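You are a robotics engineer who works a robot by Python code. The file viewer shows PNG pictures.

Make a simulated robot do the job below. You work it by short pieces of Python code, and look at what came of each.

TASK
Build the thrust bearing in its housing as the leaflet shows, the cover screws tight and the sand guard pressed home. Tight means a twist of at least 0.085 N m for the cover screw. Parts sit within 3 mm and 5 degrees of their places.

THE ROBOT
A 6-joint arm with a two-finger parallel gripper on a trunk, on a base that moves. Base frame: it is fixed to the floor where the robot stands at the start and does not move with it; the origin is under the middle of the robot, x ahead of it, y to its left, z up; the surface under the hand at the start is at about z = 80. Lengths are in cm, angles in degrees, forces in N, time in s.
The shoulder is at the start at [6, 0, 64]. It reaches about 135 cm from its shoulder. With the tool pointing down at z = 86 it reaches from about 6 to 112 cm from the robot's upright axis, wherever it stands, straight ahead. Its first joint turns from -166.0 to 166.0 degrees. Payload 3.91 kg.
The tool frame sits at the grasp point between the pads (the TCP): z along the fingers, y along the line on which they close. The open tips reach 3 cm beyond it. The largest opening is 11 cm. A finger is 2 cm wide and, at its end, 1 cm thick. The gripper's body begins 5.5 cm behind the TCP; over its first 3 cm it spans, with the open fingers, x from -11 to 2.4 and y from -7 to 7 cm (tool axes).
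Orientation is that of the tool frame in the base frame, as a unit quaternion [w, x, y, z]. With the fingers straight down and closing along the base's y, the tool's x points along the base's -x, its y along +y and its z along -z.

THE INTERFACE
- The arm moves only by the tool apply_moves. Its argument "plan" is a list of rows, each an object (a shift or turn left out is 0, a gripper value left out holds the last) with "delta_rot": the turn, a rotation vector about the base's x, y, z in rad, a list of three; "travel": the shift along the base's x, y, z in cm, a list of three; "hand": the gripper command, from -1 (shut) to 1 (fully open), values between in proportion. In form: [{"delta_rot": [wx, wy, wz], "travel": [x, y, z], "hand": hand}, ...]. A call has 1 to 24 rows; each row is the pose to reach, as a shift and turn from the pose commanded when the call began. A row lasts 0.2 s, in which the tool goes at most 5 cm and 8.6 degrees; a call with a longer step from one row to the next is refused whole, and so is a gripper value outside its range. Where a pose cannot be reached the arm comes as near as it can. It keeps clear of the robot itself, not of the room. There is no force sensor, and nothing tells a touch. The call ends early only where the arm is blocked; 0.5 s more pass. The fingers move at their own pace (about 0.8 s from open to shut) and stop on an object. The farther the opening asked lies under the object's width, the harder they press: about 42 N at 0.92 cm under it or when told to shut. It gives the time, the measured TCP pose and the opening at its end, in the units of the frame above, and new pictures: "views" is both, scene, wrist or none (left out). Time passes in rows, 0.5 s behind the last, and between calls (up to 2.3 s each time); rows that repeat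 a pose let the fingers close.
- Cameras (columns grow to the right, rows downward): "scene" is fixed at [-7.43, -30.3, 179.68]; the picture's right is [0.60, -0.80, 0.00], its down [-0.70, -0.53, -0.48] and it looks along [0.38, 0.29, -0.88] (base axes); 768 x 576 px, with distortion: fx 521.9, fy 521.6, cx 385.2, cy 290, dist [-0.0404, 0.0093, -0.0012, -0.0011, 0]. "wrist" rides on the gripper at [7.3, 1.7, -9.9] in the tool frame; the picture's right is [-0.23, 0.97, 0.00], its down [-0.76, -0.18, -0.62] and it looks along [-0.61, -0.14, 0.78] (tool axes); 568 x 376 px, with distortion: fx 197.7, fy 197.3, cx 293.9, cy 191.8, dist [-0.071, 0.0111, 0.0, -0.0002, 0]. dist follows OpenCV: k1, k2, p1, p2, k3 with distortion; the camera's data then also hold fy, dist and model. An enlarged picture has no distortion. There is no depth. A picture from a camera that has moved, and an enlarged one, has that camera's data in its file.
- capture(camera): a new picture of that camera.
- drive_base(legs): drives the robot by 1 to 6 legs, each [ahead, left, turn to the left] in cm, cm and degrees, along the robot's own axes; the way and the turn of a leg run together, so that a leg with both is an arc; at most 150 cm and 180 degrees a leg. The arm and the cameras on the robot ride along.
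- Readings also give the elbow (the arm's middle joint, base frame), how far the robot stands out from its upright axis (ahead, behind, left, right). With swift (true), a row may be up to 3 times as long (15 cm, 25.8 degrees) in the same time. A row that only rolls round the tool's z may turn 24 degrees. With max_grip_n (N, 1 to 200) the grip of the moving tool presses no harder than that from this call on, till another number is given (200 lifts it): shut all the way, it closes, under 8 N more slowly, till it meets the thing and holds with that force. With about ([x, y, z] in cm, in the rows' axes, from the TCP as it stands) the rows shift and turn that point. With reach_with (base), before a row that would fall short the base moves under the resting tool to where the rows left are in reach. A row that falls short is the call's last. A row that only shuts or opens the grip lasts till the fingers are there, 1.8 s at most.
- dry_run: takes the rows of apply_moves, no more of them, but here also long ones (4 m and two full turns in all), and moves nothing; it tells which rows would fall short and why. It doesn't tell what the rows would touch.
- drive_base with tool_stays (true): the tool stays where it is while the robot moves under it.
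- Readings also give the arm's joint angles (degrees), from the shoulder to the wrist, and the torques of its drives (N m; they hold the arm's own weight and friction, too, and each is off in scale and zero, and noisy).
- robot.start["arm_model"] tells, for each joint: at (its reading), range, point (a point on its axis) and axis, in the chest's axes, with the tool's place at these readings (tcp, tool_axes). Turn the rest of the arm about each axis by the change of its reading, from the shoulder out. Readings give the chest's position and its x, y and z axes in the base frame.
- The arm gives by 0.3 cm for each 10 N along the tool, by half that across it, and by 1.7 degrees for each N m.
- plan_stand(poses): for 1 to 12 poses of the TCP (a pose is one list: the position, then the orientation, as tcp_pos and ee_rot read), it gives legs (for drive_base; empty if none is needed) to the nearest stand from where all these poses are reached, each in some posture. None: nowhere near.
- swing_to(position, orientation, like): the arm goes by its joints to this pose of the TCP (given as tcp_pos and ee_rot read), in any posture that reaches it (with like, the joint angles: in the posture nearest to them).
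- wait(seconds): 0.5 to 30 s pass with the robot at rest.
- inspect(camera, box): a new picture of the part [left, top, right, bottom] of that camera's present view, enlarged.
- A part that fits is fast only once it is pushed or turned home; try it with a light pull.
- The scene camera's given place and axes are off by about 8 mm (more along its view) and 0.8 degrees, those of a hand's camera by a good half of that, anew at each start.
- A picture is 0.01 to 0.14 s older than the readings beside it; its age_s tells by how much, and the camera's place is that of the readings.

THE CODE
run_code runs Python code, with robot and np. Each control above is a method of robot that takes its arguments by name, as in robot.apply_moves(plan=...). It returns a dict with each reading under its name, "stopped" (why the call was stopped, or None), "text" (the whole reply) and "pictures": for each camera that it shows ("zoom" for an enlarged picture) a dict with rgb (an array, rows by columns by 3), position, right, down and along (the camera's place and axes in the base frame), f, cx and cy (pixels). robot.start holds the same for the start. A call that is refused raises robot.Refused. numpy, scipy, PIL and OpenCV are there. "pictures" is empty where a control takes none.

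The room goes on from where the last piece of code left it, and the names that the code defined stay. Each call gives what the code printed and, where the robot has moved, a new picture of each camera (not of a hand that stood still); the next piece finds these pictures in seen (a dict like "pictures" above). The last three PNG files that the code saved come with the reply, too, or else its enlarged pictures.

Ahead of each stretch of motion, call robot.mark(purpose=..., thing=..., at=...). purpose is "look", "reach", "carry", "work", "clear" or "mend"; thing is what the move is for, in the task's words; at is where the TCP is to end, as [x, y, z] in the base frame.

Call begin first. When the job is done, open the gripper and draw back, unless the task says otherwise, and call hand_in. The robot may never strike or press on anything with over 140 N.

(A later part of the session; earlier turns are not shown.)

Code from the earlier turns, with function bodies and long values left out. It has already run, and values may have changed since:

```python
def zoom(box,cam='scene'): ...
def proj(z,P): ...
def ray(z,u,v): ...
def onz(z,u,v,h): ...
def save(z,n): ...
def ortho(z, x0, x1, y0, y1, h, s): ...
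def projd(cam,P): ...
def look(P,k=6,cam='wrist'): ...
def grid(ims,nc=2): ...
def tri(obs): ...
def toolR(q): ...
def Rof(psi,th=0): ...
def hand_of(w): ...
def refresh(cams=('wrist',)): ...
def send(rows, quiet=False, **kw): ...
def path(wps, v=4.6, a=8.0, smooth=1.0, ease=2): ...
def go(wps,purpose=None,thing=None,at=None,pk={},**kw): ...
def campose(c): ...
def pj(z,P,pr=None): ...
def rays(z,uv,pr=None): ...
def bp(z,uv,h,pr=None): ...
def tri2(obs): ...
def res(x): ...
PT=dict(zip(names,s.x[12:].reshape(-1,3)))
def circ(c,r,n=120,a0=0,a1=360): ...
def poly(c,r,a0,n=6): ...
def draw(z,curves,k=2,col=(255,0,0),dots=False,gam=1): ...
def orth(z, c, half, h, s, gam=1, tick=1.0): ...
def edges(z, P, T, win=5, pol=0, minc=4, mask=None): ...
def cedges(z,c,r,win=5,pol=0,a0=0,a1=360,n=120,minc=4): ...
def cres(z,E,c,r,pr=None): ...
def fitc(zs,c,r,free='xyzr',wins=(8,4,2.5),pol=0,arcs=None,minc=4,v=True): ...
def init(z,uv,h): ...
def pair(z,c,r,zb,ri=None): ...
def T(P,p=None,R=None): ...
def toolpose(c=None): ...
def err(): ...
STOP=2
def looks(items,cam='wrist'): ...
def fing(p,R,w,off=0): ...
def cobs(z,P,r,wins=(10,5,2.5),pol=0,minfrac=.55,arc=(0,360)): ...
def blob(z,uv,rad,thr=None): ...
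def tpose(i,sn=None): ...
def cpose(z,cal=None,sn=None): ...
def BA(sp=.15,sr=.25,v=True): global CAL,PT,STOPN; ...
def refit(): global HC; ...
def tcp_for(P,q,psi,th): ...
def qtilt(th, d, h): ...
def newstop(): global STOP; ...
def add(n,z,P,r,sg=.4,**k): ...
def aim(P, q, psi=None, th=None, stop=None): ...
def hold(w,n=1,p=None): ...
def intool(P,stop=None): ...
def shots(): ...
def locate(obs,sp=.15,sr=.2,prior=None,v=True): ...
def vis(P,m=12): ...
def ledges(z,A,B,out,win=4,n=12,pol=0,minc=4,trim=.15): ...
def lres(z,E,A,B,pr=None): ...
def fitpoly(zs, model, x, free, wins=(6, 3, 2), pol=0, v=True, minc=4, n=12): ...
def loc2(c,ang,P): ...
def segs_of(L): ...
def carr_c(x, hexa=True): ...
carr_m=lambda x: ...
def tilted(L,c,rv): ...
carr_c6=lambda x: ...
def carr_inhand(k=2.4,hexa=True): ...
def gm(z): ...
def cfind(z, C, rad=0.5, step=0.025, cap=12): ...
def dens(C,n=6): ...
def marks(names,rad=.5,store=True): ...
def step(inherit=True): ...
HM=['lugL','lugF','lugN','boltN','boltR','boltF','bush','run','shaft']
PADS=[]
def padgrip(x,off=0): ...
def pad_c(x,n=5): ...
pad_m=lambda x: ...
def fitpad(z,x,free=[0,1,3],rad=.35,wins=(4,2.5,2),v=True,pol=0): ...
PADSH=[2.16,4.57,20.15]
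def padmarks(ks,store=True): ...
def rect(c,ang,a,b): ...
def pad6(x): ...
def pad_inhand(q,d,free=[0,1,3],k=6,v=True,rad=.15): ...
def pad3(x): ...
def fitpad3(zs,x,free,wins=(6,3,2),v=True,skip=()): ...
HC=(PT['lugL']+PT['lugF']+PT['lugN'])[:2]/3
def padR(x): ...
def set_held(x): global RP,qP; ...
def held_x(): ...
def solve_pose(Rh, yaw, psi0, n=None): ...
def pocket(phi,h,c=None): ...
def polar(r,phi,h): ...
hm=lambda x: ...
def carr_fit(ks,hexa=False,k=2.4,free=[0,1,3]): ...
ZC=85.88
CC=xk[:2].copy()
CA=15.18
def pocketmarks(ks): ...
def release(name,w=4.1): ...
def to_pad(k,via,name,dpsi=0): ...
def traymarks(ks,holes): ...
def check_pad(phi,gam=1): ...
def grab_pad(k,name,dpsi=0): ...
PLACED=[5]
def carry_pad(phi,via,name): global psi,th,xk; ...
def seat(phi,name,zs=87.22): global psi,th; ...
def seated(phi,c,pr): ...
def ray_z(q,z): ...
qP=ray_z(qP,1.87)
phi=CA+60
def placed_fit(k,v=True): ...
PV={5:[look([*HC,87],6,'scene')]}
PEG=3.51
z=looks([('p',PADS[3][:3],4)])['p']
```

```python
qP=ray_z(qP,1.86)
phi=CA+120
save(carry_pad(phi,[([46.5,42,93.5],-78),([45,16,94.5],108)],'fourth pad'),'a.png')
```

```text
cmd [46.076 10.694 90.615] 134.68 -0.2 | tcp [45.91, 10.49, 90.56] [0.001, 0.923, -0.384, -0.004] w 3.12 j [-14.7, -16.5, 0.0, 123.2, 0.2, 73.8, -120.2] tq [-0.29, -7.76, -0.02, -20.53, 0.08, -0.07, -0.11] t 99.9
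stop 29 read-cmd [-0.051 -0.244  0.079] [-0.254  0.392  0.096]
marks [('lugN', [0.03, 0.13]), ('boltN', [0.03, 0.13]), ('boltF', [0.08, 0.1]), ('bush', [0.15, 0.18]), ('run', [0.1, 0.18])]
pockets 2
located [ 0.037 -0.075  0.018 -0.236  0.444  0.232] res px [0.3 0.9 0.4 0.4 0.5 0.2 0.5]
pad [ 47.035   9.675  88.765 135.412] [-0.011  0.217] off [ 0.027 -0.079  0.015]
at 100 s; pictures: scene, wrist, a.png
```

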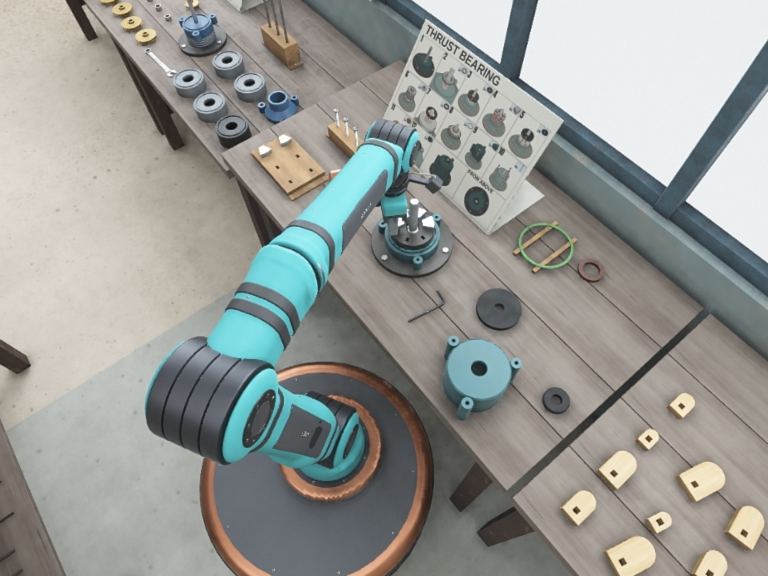

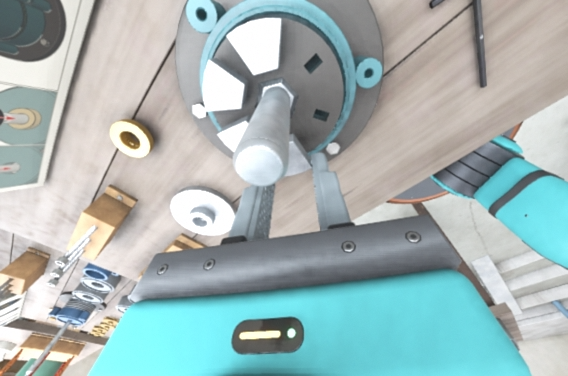

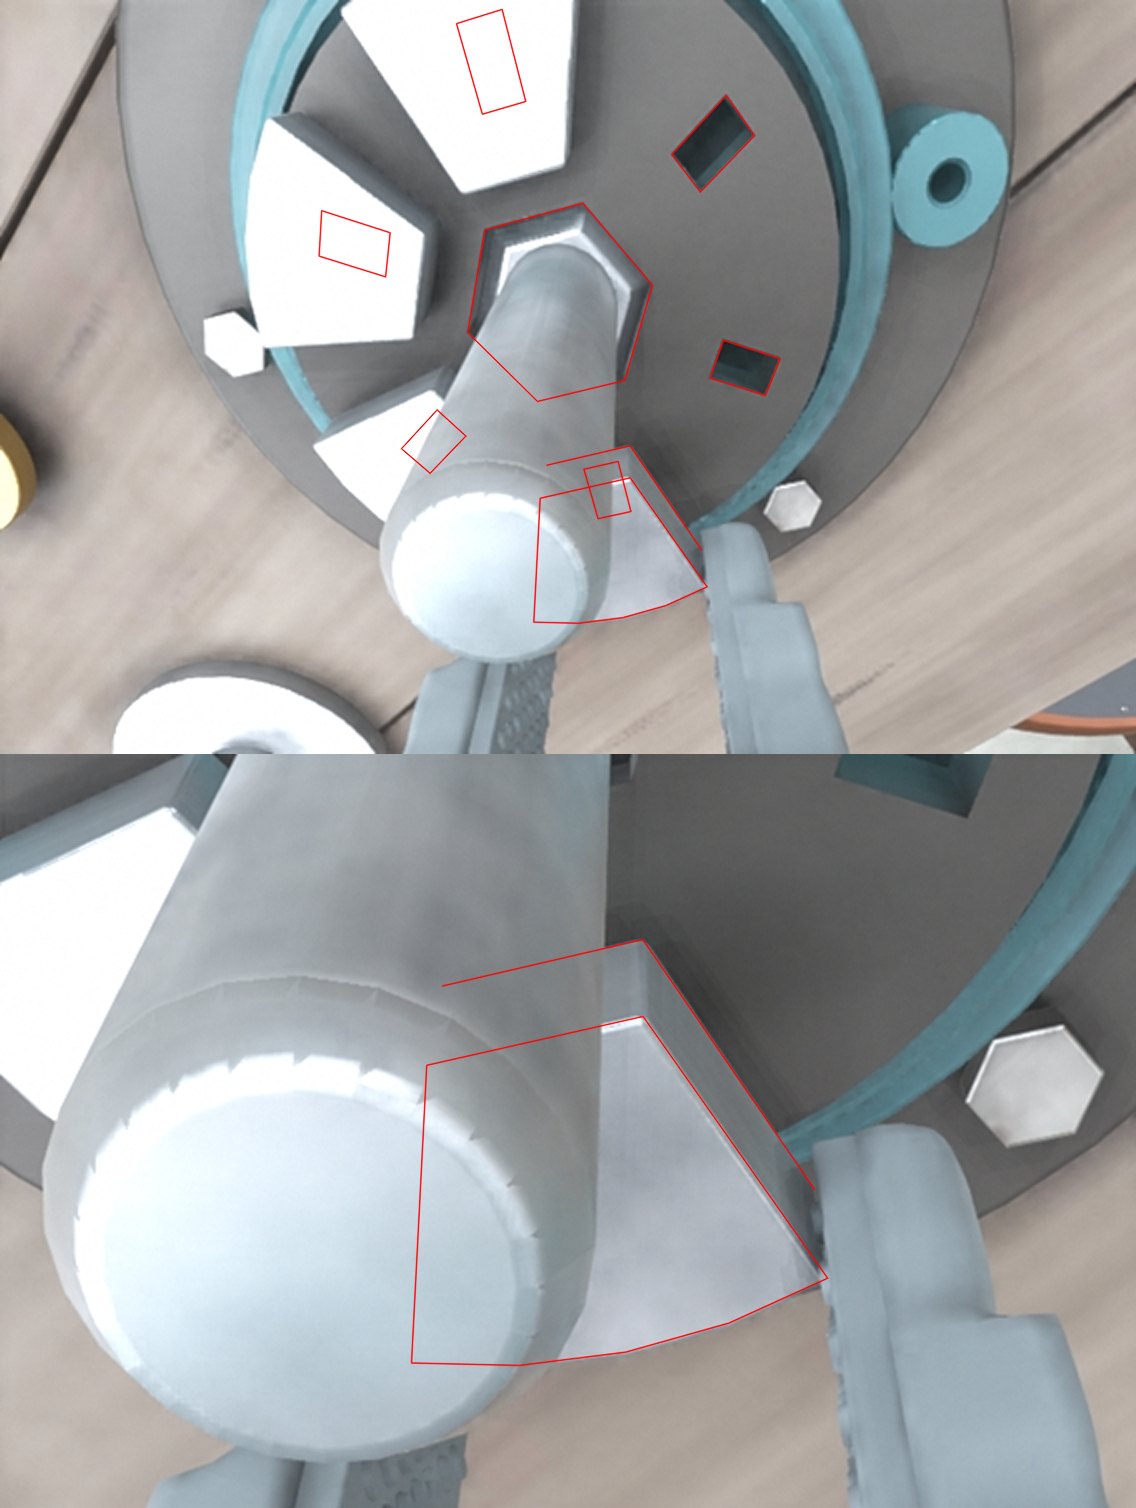

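```python
PV[0]=[PV[5][0]];placed_fit(0)
save(seat(phi,'fourth pad'),'a.png')
```

```text
pad 0 [52.931  8.193 87.21  14.789] r 3.552 ang 14.90
shift [-0.026  0.086 -1.548] 134.4497376791533 -0.05534281720114013
cmd [46.05  10.78  89.066] 134.45 -0.06 | tcp [45.88, 10.68, 89.12] [0.001, 0.923, -0.384, -0.004] w 3.12 j [-14.9, -16.2, 0.0, 124.5, 0.2, 72.0, -120.0] tq [-1.37, -8.96, -0.15, -20.29, 0.09, -0.05, -0.02] t 101.3
stop 30 read-cmd [-0.073 -0.088  0.07 ] [-0.165  0.412  0.261]
marks [('lugN', [-0.02, -0.05]), ('boltN', [0.0, -0.02]), ('boltF', [0.03, -0.07]), ('bush', [0.05, -0.12]), ('run', [0.05, -0.15])]
pockets 2
located [ 0.037 -0.039  0.029 -0.138  0.493  0.45 ] res px [0.5 0.7 0.3 0.4 0.5 0.4 0.9]
pad [ 47.011   9.796  87.229 135.398] off radial 0.028 tang -0.031 z 0.009
at 101 s; pictures: scene, wrist, a.png
```

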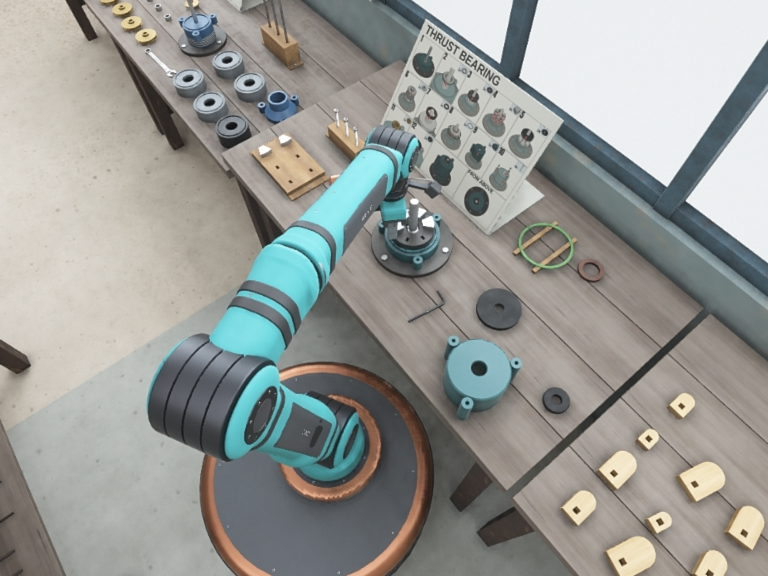

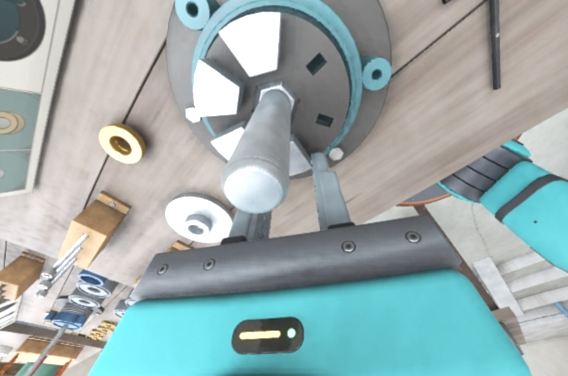

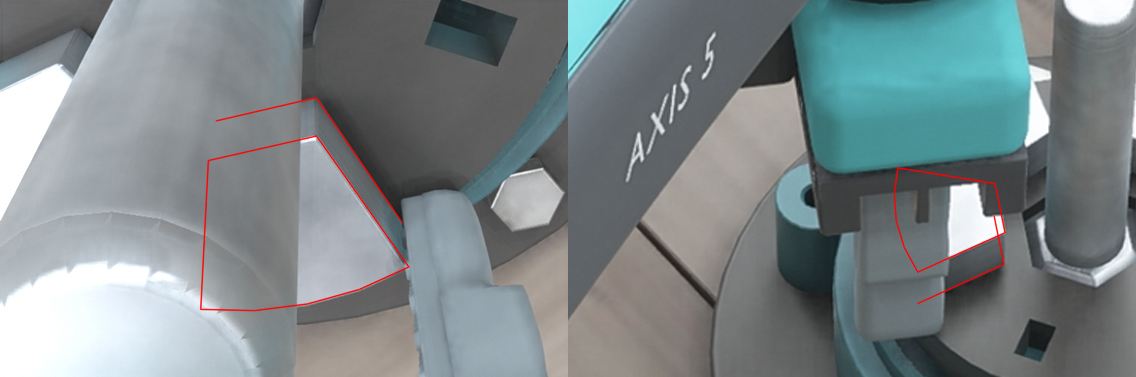

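```python
PLACED.append(2);PEG=3.52
release('fourth pad')
to_pad(4,[(polar(6.8,130,94),120),([53,45,93.5],-82)],'fifth pad',dpsi=5)
save(check_pad(CA+120),'b.png')
locate(traymarks([4,5],[2,3]),sp=.12,sr=.2)
z=looks([('p',PADS[4][:3],4)])['p'];save(draw(z,pad_c(PADS[4])+fing(*tpose(STOP),4.4),1),'a.png')
```

```text
cmd [54.084 49.542 87.211] -100.0 0.0 | tcp [53.85, 49.37, 87.16] [0.001, 0.765, 0.644, -0.002] w 4.33 j [-46.0, 10.6, 0.0, 98.8, -0.3, 70.6, 145.9] tq [-0.92, -33.93, 0.04, -19.76, -0.09, 0.02, -0.11] t 110.4
stop 31 read-cmd [-0.283 -0.055 -0.01 ] [-0.136 -0.095  0.01 ]
[ 46.953   9.785  87.3   135.607   2.16    4.57   20.15 ] n 84 med 0.19
r 3.571808110350127 ang 135.45521166820805
hole 2 [0.011 0.137] [0.544 0.349] 19.9
located [-0.049 -0.108  0.007 -0.04  -0.046  0.027] res px [0.4 0.2 2.2]
at 110 s; pictures: scene, wrist, b.png, a.png
```

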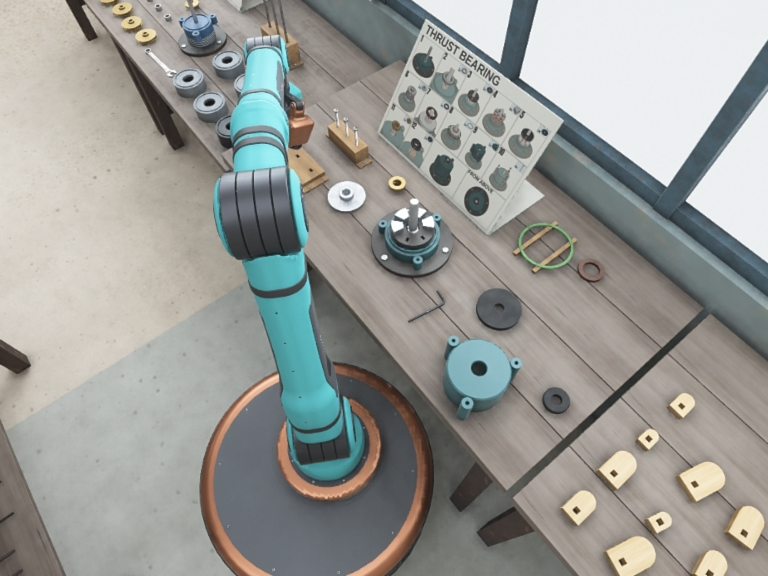

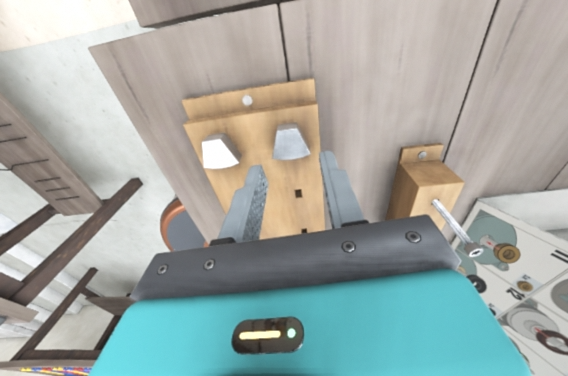

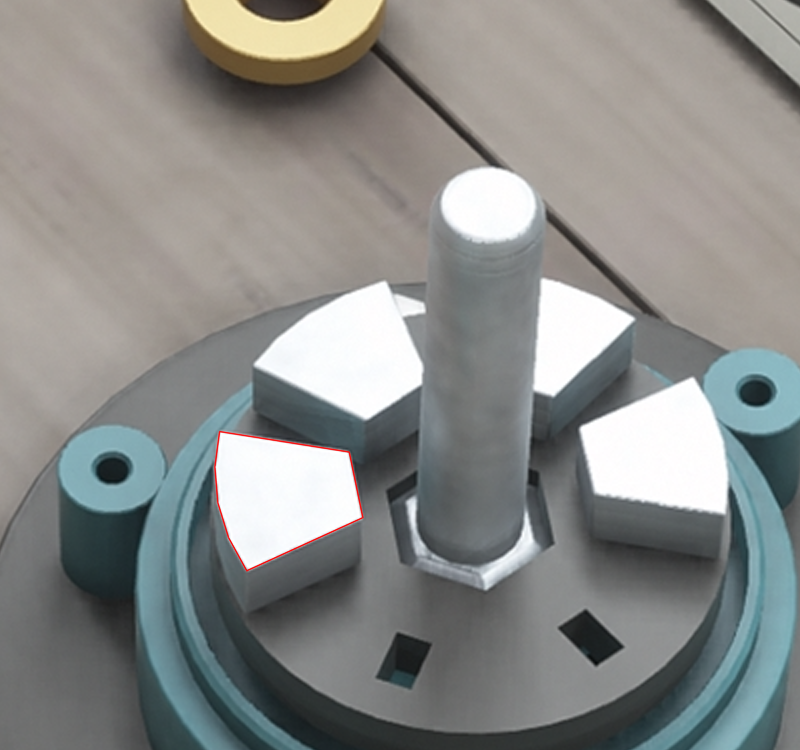

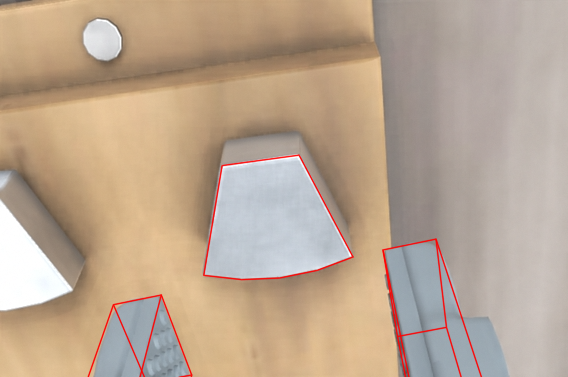

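```python
save(grab_pad(4,'fifth pad',dpsi=5),'a.png')
qP=ray_z(qP,(qP[2]+1.92)/2);phi=CA-180
print(solve_pose(RP,phi,phi+5,np.zeros(6)))
```

```text
w 3.12
cmd [54.132 49.652 89.005] -100.03 0.0 | tcp [54.06, 49.46, 88.99] [0.002, 0.765, 0.644, -0.002] w 3.12 j [-46.0, 10.3, 0.0, 97.2, -0.3, 72.5, 145.9] tq [-0.5, -35.16, 0.21, -20.52, -0.13, 0.06, -0.07] t 114.0
stop 32 read-cmd [-0.193 -0.075 -0.099] [-0.21   0.014  0.169]
[  54.395   50.759   87.185 -104.58     2.16     4.57    20.15     0.207    0.397    1.3  ] n 86 med 0.35
in hand [1.253 0.095 1.827]
(np.float64(-160.23888339063376), np.float64(-0.1663866384904207), np.float64(0.4794900678807575))
at 114 s; pictures: scene, wrist, a.png
```

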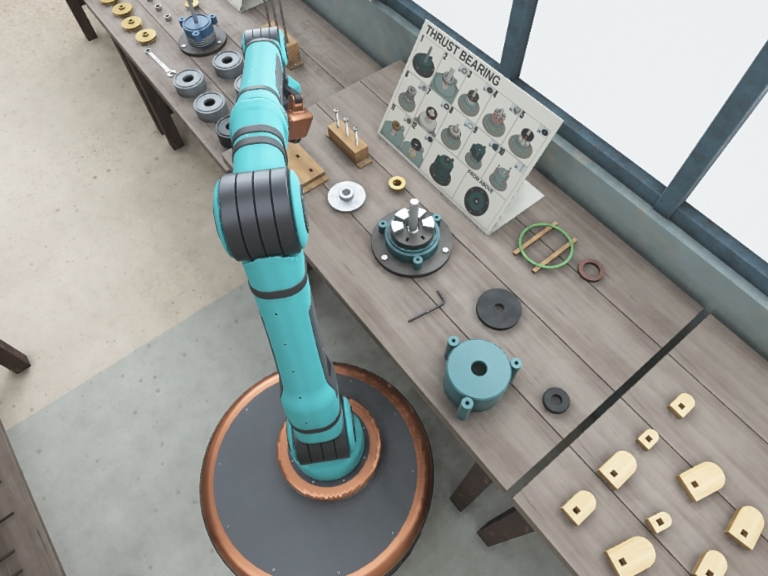

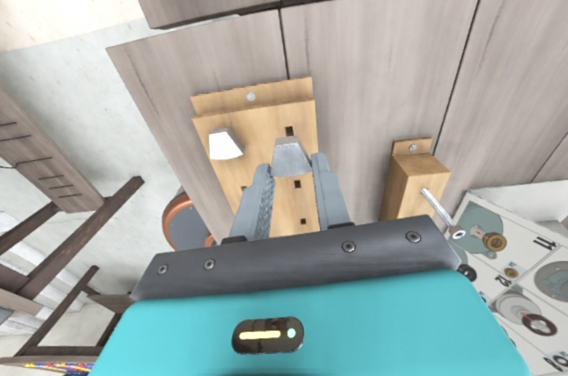

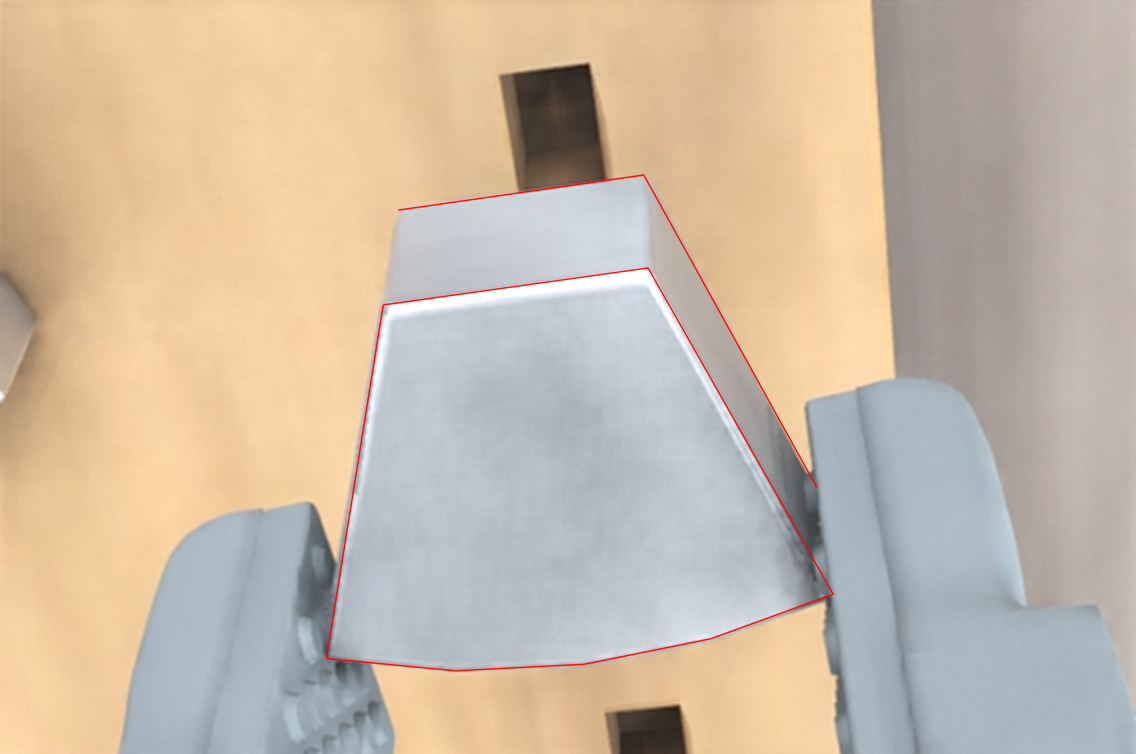

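```python
save(carry_pad(phi,[([52,43,94],-104),([44,18,94.5],-135),([43,8.5,94.5],-153)],'fifth pad'),'a.png')
```

```text
cmd [44.923  6.028 90.627] -160.24 -0.17 | tcp [44.82, 6.04, 90.64] [0.003, 0.985, 0.172, -0.004] w 3.12 j [-8.9, -18.7, 0.0, 124.8, -0.3, 74.2, 169.1] tq [-1.15, -5.57, 0.13, -20.19, -0.16, -0.06, -0.05] t 118.2
stop 33 read-cmd [ 0.107 -0.003 -0.108] [-0.244  0.028 -0.123]
marks [('lugL', [-0.05, 0.0]), ('boltR', [-0.07, 0.03])]
pockets 1
located [ 0.073  0.033  0.043 -0.318  0.05   0.125] res px [0.1 0.3 1. ]
pad [  46.172    6.383   88.79  -164.695] [0.133 0.213] off [0.071 0.025 0.04 ]
at 118 s; pictures: scene, wrist, a.png
```

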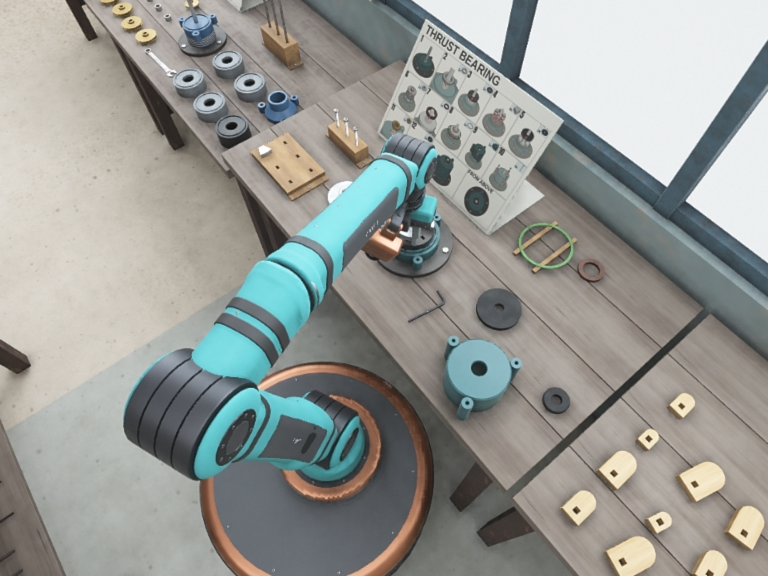

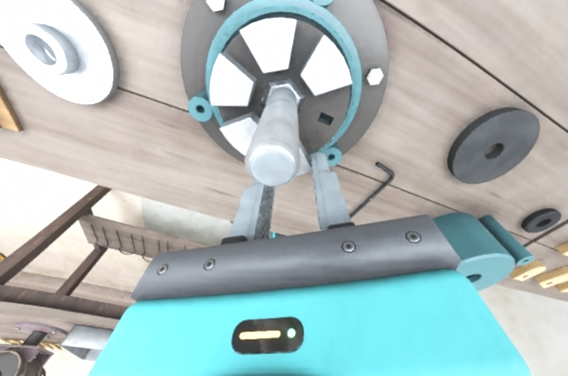

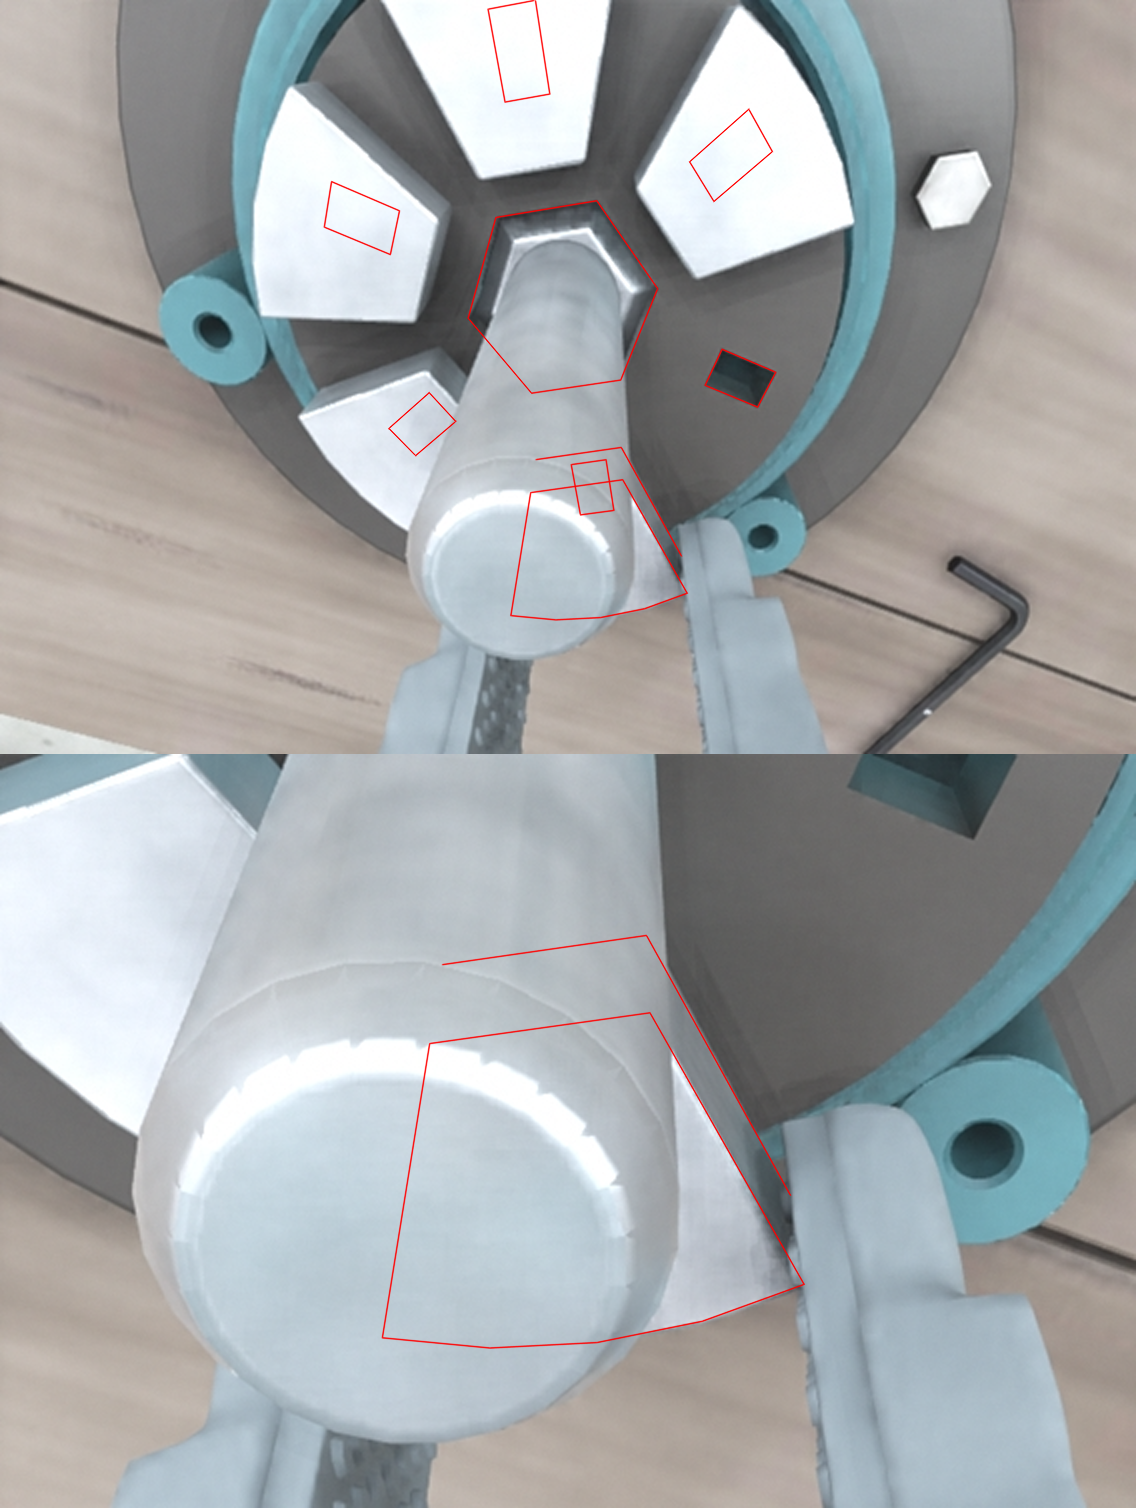

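```python
z=looks([('p',PT['lugL'],6)])['p'];a=fitc([z],PT['lugL'],.39,'xyr',wins=(2.5,2));print(a[:2]-PT['lugL'][:2])
RH=a[3]
_marks=marks
def marks(names,rad=.5,store=True):
    obs,V=_marks(names,rad,store)
    for n in names:
        if n.startswith('lug') and n in V and not any(o[1] is V[n] for o in obs):
            z=V[n];d,sc=cfind(z,[circ(PT[n],RH,41,0,359.9),circ(PT[n],1.02,41,0,359.9)],rad)
            o=cobs(z,PT[n]+d,RH,wins=(2.5,2),minfrac=.7)
            if o and abs(o[1]-RH)<.02: obs.append((PT[n],z,o[0],.7));print(' hole',n,d[:2])
    return obs,V
obs,V=marks(HM[:-1],rad=.3,store=False);obs+=pocketmarks([4]);locate(obs)
print(held_x()[:4]);PV[1]=[look([*HC,87],6,'scene')];PV[1]=[];placed_fit(1)
save(seat(phi,'fifth pad'),'a.png')
```

```text
[47.602 14.167 83.833  0.397] n [73] med 0.11
[-0.02  -0.006]
marks [('lugL', [0.0, 0.0]), ('boltR', [0.0, -0.02])]
pockets 1
located [ 0.073  0.033  0.043 -0.313  0.053  0.123] res px [0.1 0.3 1. ]
[  46.172    6.383   88.79  -164.698]
pad 1 [50.347 10.737 87.2   75.523] r 3.560 ang 76.20
shift [-0.076 -0.024 -1.573] -160.36234372471426 -0.010727023636104333
cmd [44.847  6.003 89.054] -160.36 -0.01 | tcp [44.74, 5.86, 89.14] [0.003, 0.985, 0.172, -0.002] w 3.12 j [-8.9, -18.5, 0.0, 126.2, -0.3, 72.5, 169.1] tq [-1.14, -6.26, 0.19, -19.53, -0.12, 0.24, -0.03] t 119.5
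stop 34 read-cmd [ 0.021 -0.168  0.163] [-0.27   0.088  0.18 ]
marks [('lugL', [0.1, -0.05]), ('boltR', [0.03, 0.05])]
pockets 1
located [ 0.057  0.032  0.17  -0.431  0.222  0.274] res px [0.1 0.3 1.1]
pad [  46.078    6.356   87.343 -164.67 ] off radial 0.023 tang -0.004 z 0.123
at 119 s; pictures: scene, wrist, a.png
```

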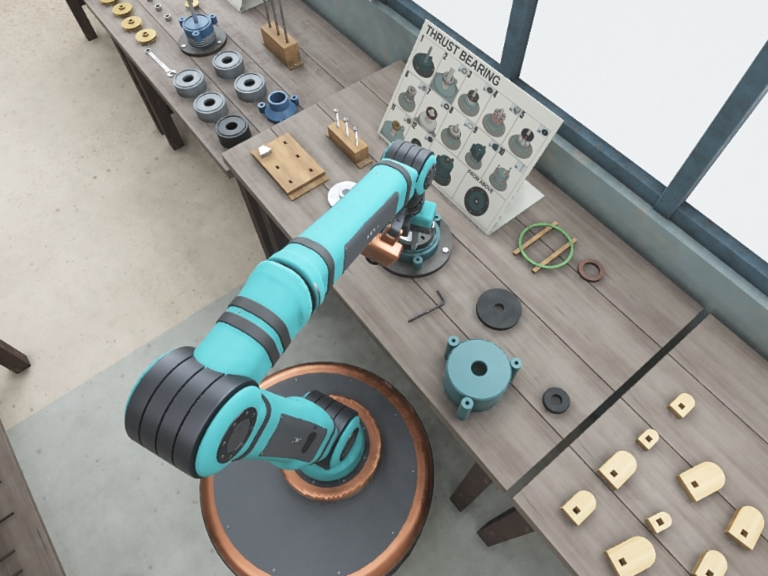

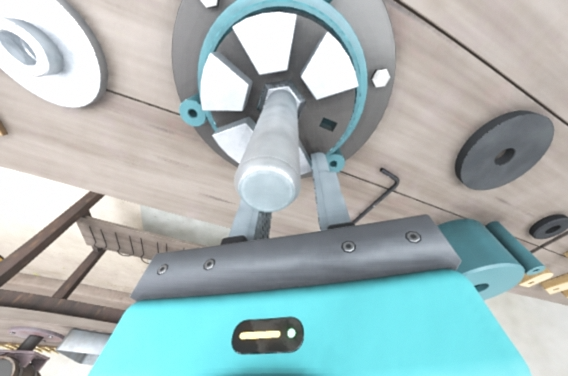

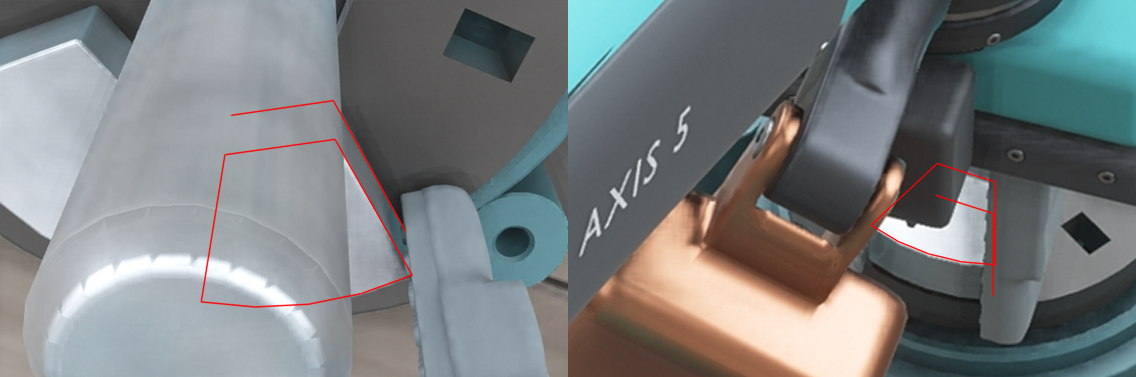

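```python
PLACED.append(3)
release('fifth pad')
to_pad(5,[(polar(6.5,185,94.5),-154),([44,18,94.5],-135),([47.5,45,93],-107)],'sixth pad')
save(check_pad(CA+180),'b.png')
locate(traymarks([5],[3,4,2]),sp=.12,sr=.2)
z=looks([('p',PADS[5][:3],4)])['p'];save(draw(z,pad_c(PADS[5])+fing(*tpose(STOP),4.4),1),'a.png')
```

```text
cmd [48.277 51.113 87.21 ] -105.0 0.0 | tcp [48.26, 51.12, 87.29] [0.002, 0.792, 0.61, -0.001] w 4.29 j [-50.6, 8.2, 0.0, 101.7, -0.3, 70.2, 155.5] tq [-0.29, -32.48, -0.07, -20.04, -0.06, 0.13, -0.09] t 124.4
stop 35 read-cmd [-0.114  0.064  0.009] [-0.229 -0.11   0.149]
[ 46.007   6.345  87.3   194.772   2.16    4.57   20.15 ] n 84 med 0.22
r 3.6148137715107644 ang -165.0179771146438
hole 3 [-0.042  0.116] [0.539 0.343] 20.0
hole 4 [-0.077  0.057] [0.539 0.344] 19.8
hole 2 [-0.092  0.121] [0.539 0.346] 20.0
located [ 0.054  0.01   0.125 -0.056 -0.055  0.073] res px [0.3 1.7 0.5 1.5]
at 124 s; pictures: scene, wrist, b.png, a.png
```

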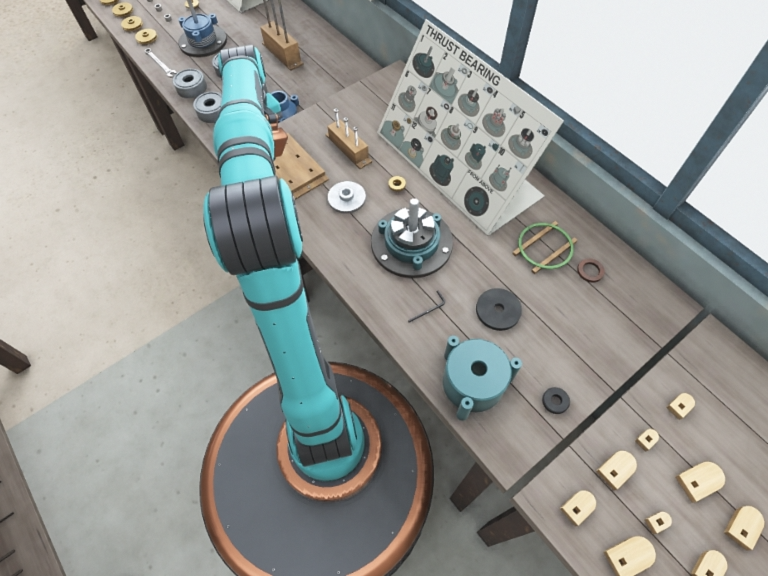

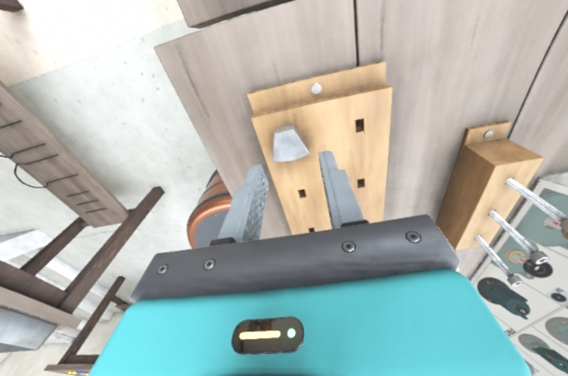

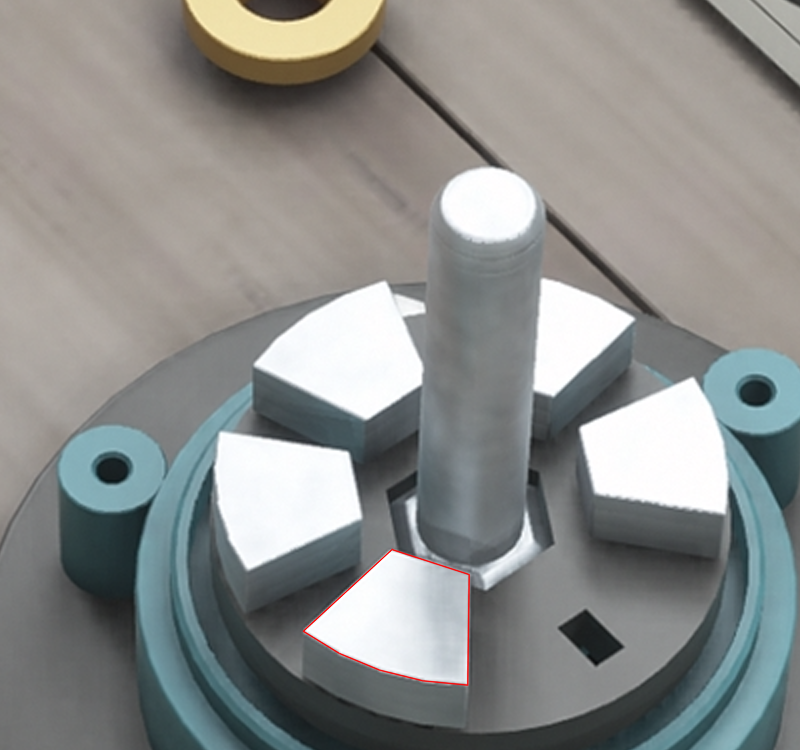

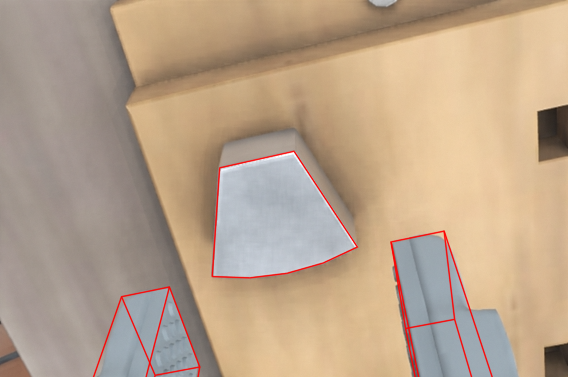

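```python
G=look(pocket(CA-120,ZC),6,'scene');xs=fitpoly([G],hm,np.r_[pocket(CA-120,ZC,CC),CA-120,.543,.342],[0,1,3],pol=1,wins=(3,2));print(xs[:2]-pocket(CA-120,ZC,CC)[:2])
xs=fitpoly([PV[5][0]],hm,np.r_[pocket(CA-120,ZC,CC),CA-120,.543,.342],[0,1,3],pol=1,wins=(3,2));print(xs[:2]-pocket(CA-120,ZC,CC)[:2])
save(grab_pad(5,'sixth pad'),'a.png')
qP=ray_z(qP,(qP[2]+1.92)/2);phi=CA-120
```

```text
[  48.588    3.939   85.88  -104.952    0.543    0.342] n 48 med 0.04
[-0.031 -0.015]
[  48.601    3.943   85.88  -104.699    0.543    0.342] n 48 med 0.06
[-0.018 -0.011]
w 3.14
cmd [48.222 51.105 88.886] -105.07 0.0 | tcp [48.06, 50.95, 88.96] [0.003, 0.794, 0.608, -0.002] w 3.14 j [-50.6, 7.7, 0.0, 100.6, -0.4, 71.9, 155.6] tq [-0.38, -31.62, 0.11, -20.53, -0.08, 0.12, -0.04] t 127.7
stop 36 read-cmd [-0.19   0.003 -0.013] [-0.349 -0.114  0.028]
[  48.642   52.381   87.186 -105.984    2.16     4.57    20.15     0.543   -0.198    1.3  ] n 86 med 0.33
in hand [1.319 0.024 1.823]
at 128 s; pictures: scene, wrist, a.png
```

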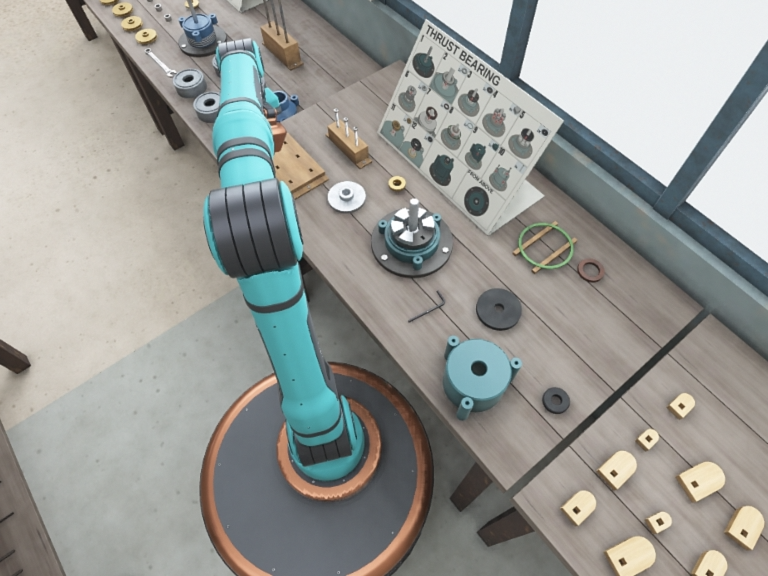

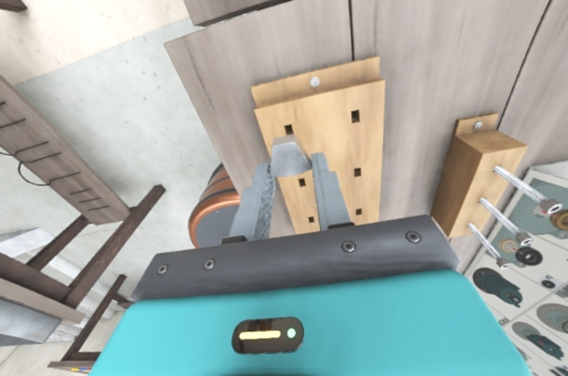

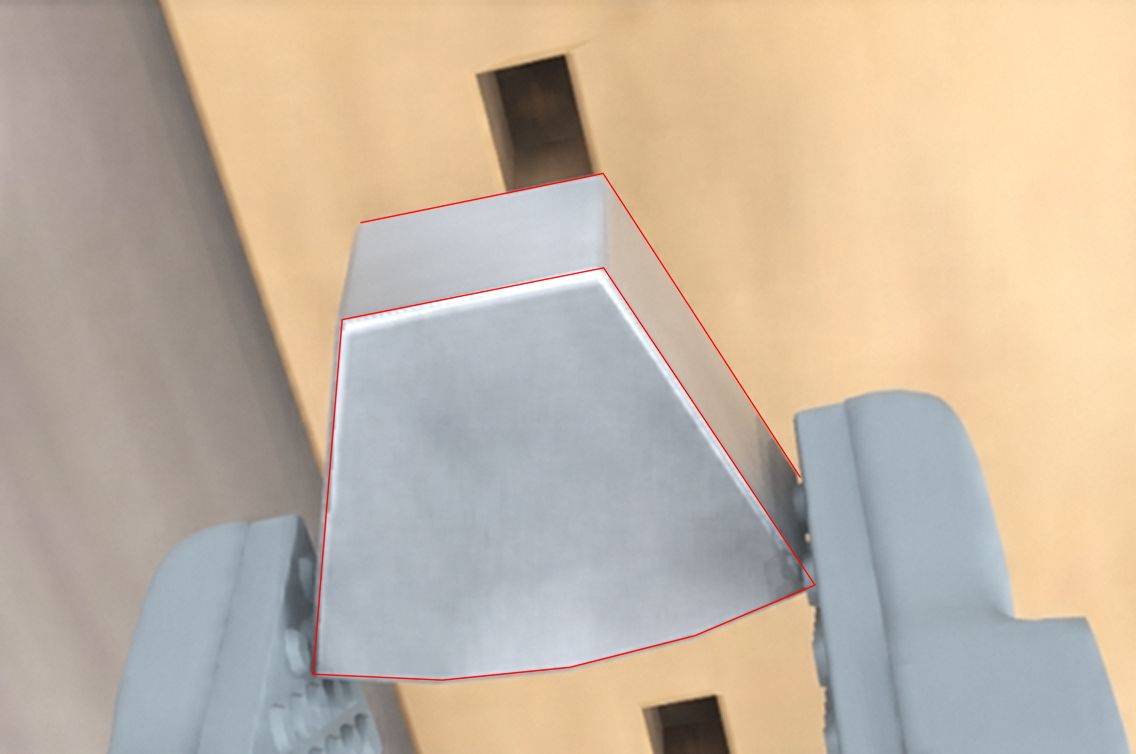

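```python
save(carry_pad(phi,[([47.5,45,94],-105),([42.8,12,94.5],-105),([43,3.5,94.5],-105),([46.5,1,94.3],-104.5)],'sixth pad'),'a.png')
```

```text
cmd [48.278  2.645 90.635] -103.84 -0.61 | tcp [48.06, 2.58, 90.61] [0.005, 0.787, 0.617, -0.004] w 3.14 j [-3.9, -15.8, 0.0, 122.6, -0.8, 73.1, 107.9] tq [-0.99, -8.48, 0.28, -20.35, -0.24, -0.09, -0.05] t 132.3
stop 37 read-cmd [-0.081  0.088 -0.055] [-0.057 -0.257 -0.032]
marks [('lugF', [0.0, -0.12]), ('boltN', [-0.07, -0.1]), ('boltR', [-0.02, -0.12])]
pockets 0
located [ 0.023  0.15  -0.05  -0.35   0.007  0.13 ] res px [0.2 0.2 0.4]
pad [  48.618    4.017   88.692 -104.691] [-0.346  0.023] off [ 0.02   0.14  -0.058]
at 132 s; pictures: scene, wrist, a.png
```

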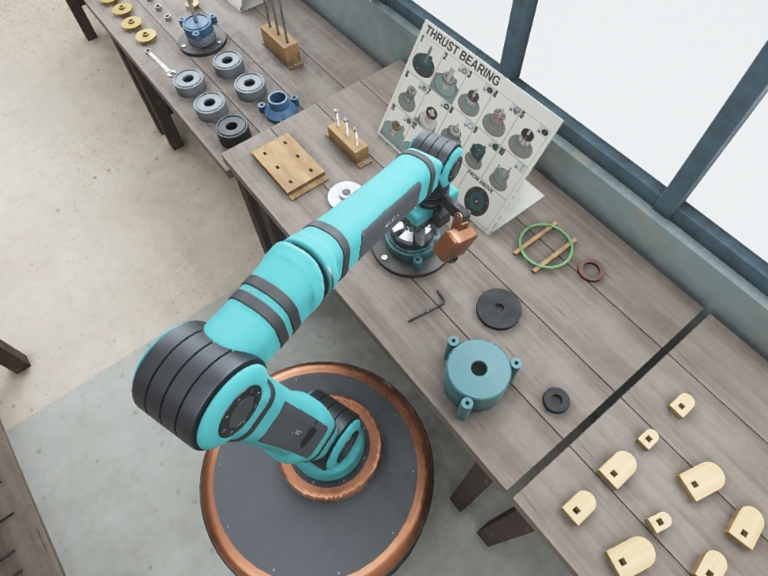

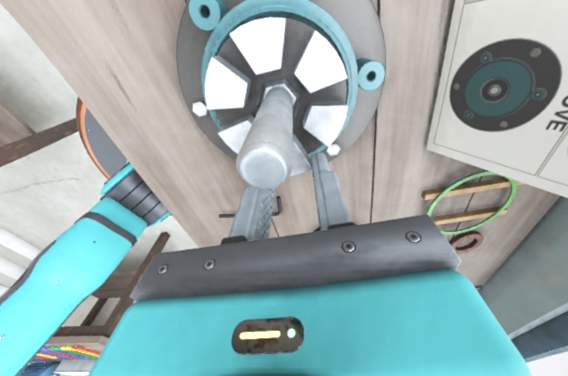

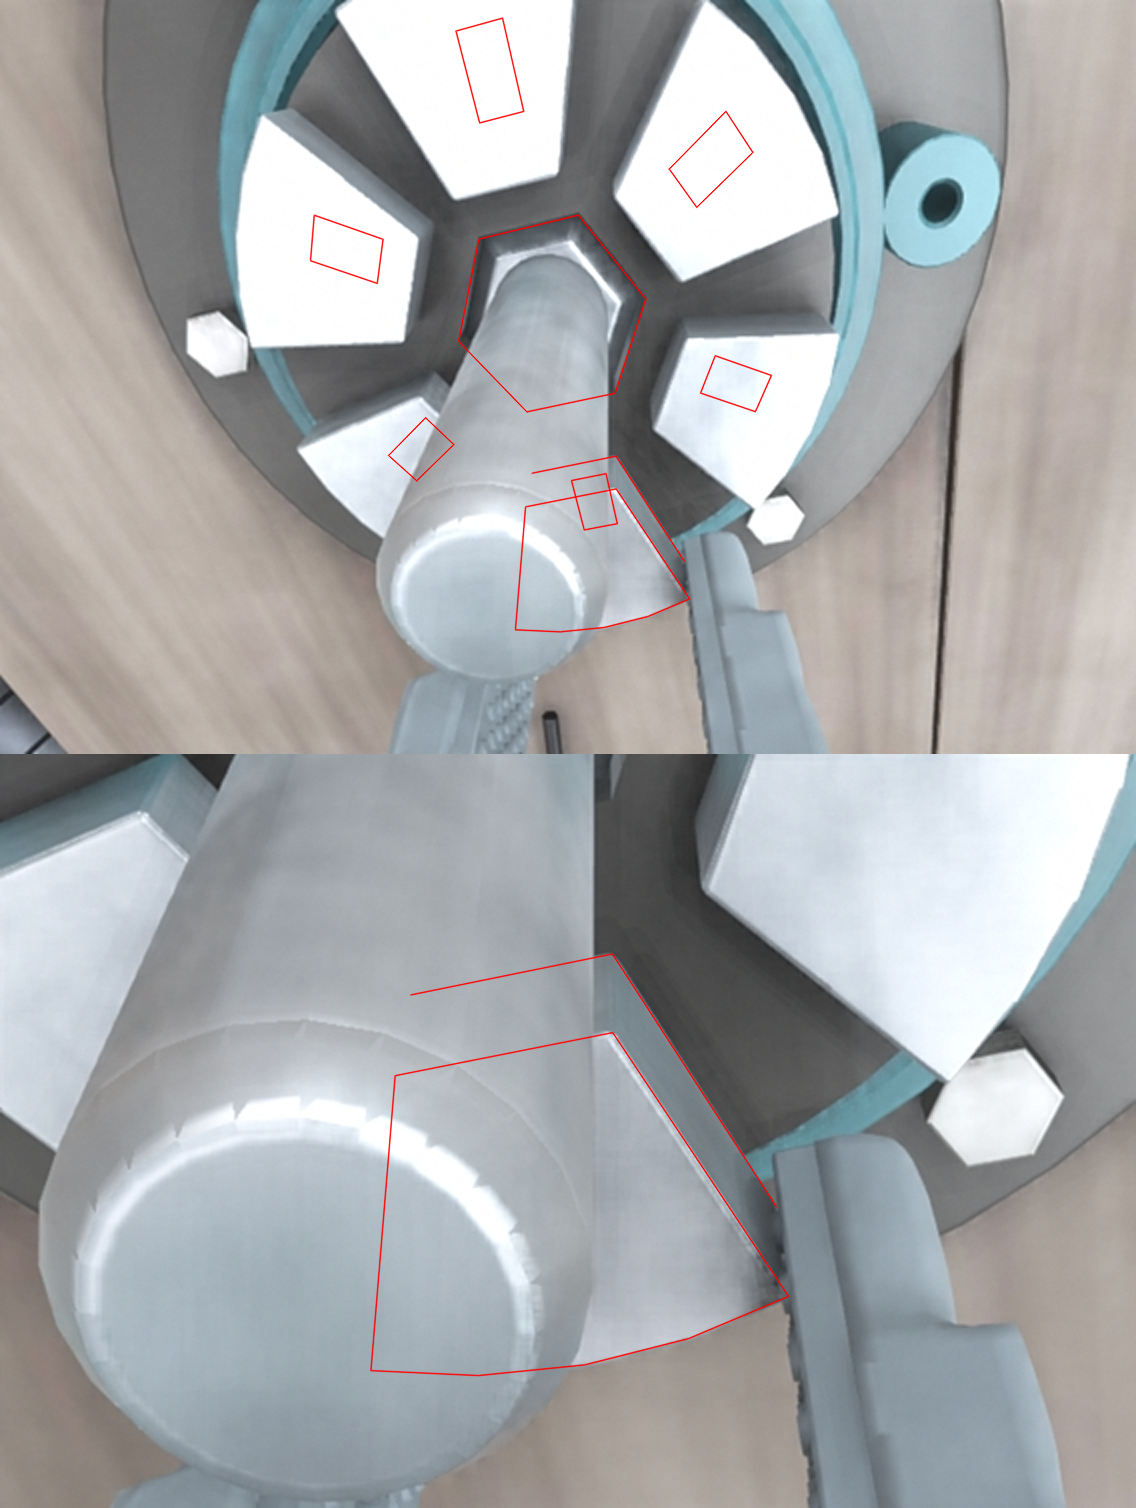

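```python
obs,V=marks(HM[:-1],rad=.3,store=False)
for k,P in [(5,np.array([51.999,4.788,87.17])),(0,np.array([52.92,8.19,87.19]))]:
    z=looks([('p',P,4)])['p'];x=fitpoly([z],pad_m,np.r_[P,CA+60*k,PADSH],[0,1,3],wins=(5,2.5,2),pol=-1);obs.append((P,z,pj(z,x[:3]),1.2))
locate(obs);print(held_x()[:4])
CC=CC+[-.012,-.005]
save(seat(phi,'sixth pad'),'a.png')
```

```text
marks [('lugF', [0.0, 0.03]), ('boltN', [-0.02, 0.0]), ('boltR', [0.0, -0.02])]
[ 52.01    4.794  87.17  315.642   2.16    4.57   20.15 ] n 73 med 0.21
[52.952  8.222 87.19  14.756  2.16   4.57  20.15 ] n 74 med 0.21
located [ 0.003  0.136 -0.047 -0.243 -0.118  0.181] res px [0.4 0.2 0.6 0.3 2.1]
[  48.601    4.006   88.698 -104.639]
shift [-0.02  -0.139 -1.483] -104.0165721503222 -0.40788554423954726
cmd [48.258  2.506 89.153] -104.02 -0.41 | tcp [48.2, 2.36, 89.2] [0.005, 0.786, 0.618, -0.004] w 3.14 j [-3.7, -15.5, 0.0, 123.8, -0.7, 71.6, 107.7] tq [0.02, -8.73, 0.54, -19.96, -0.3, -0.03, -0.09] t 133.6
stop 38 read-cmd [-0.032  0.116  0.079] [-0.258 -0.172  0.188]
marks [('lugF', [-0.05, 0.08]), ('boltN', [0.03, 0.05]), ('boltR', [-0.02, 0.1])]
pockets 0
located [ 0.037  0.123  0.091 -0.445 -0.064  0.346] res px [0.2 0.2 0.6]
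pad [  48.615    3.853   87.353 -104.654] off radial 0.011 tang 0.033 z 0.133
at 134 s; pictures: scene, wrist, a.png
```

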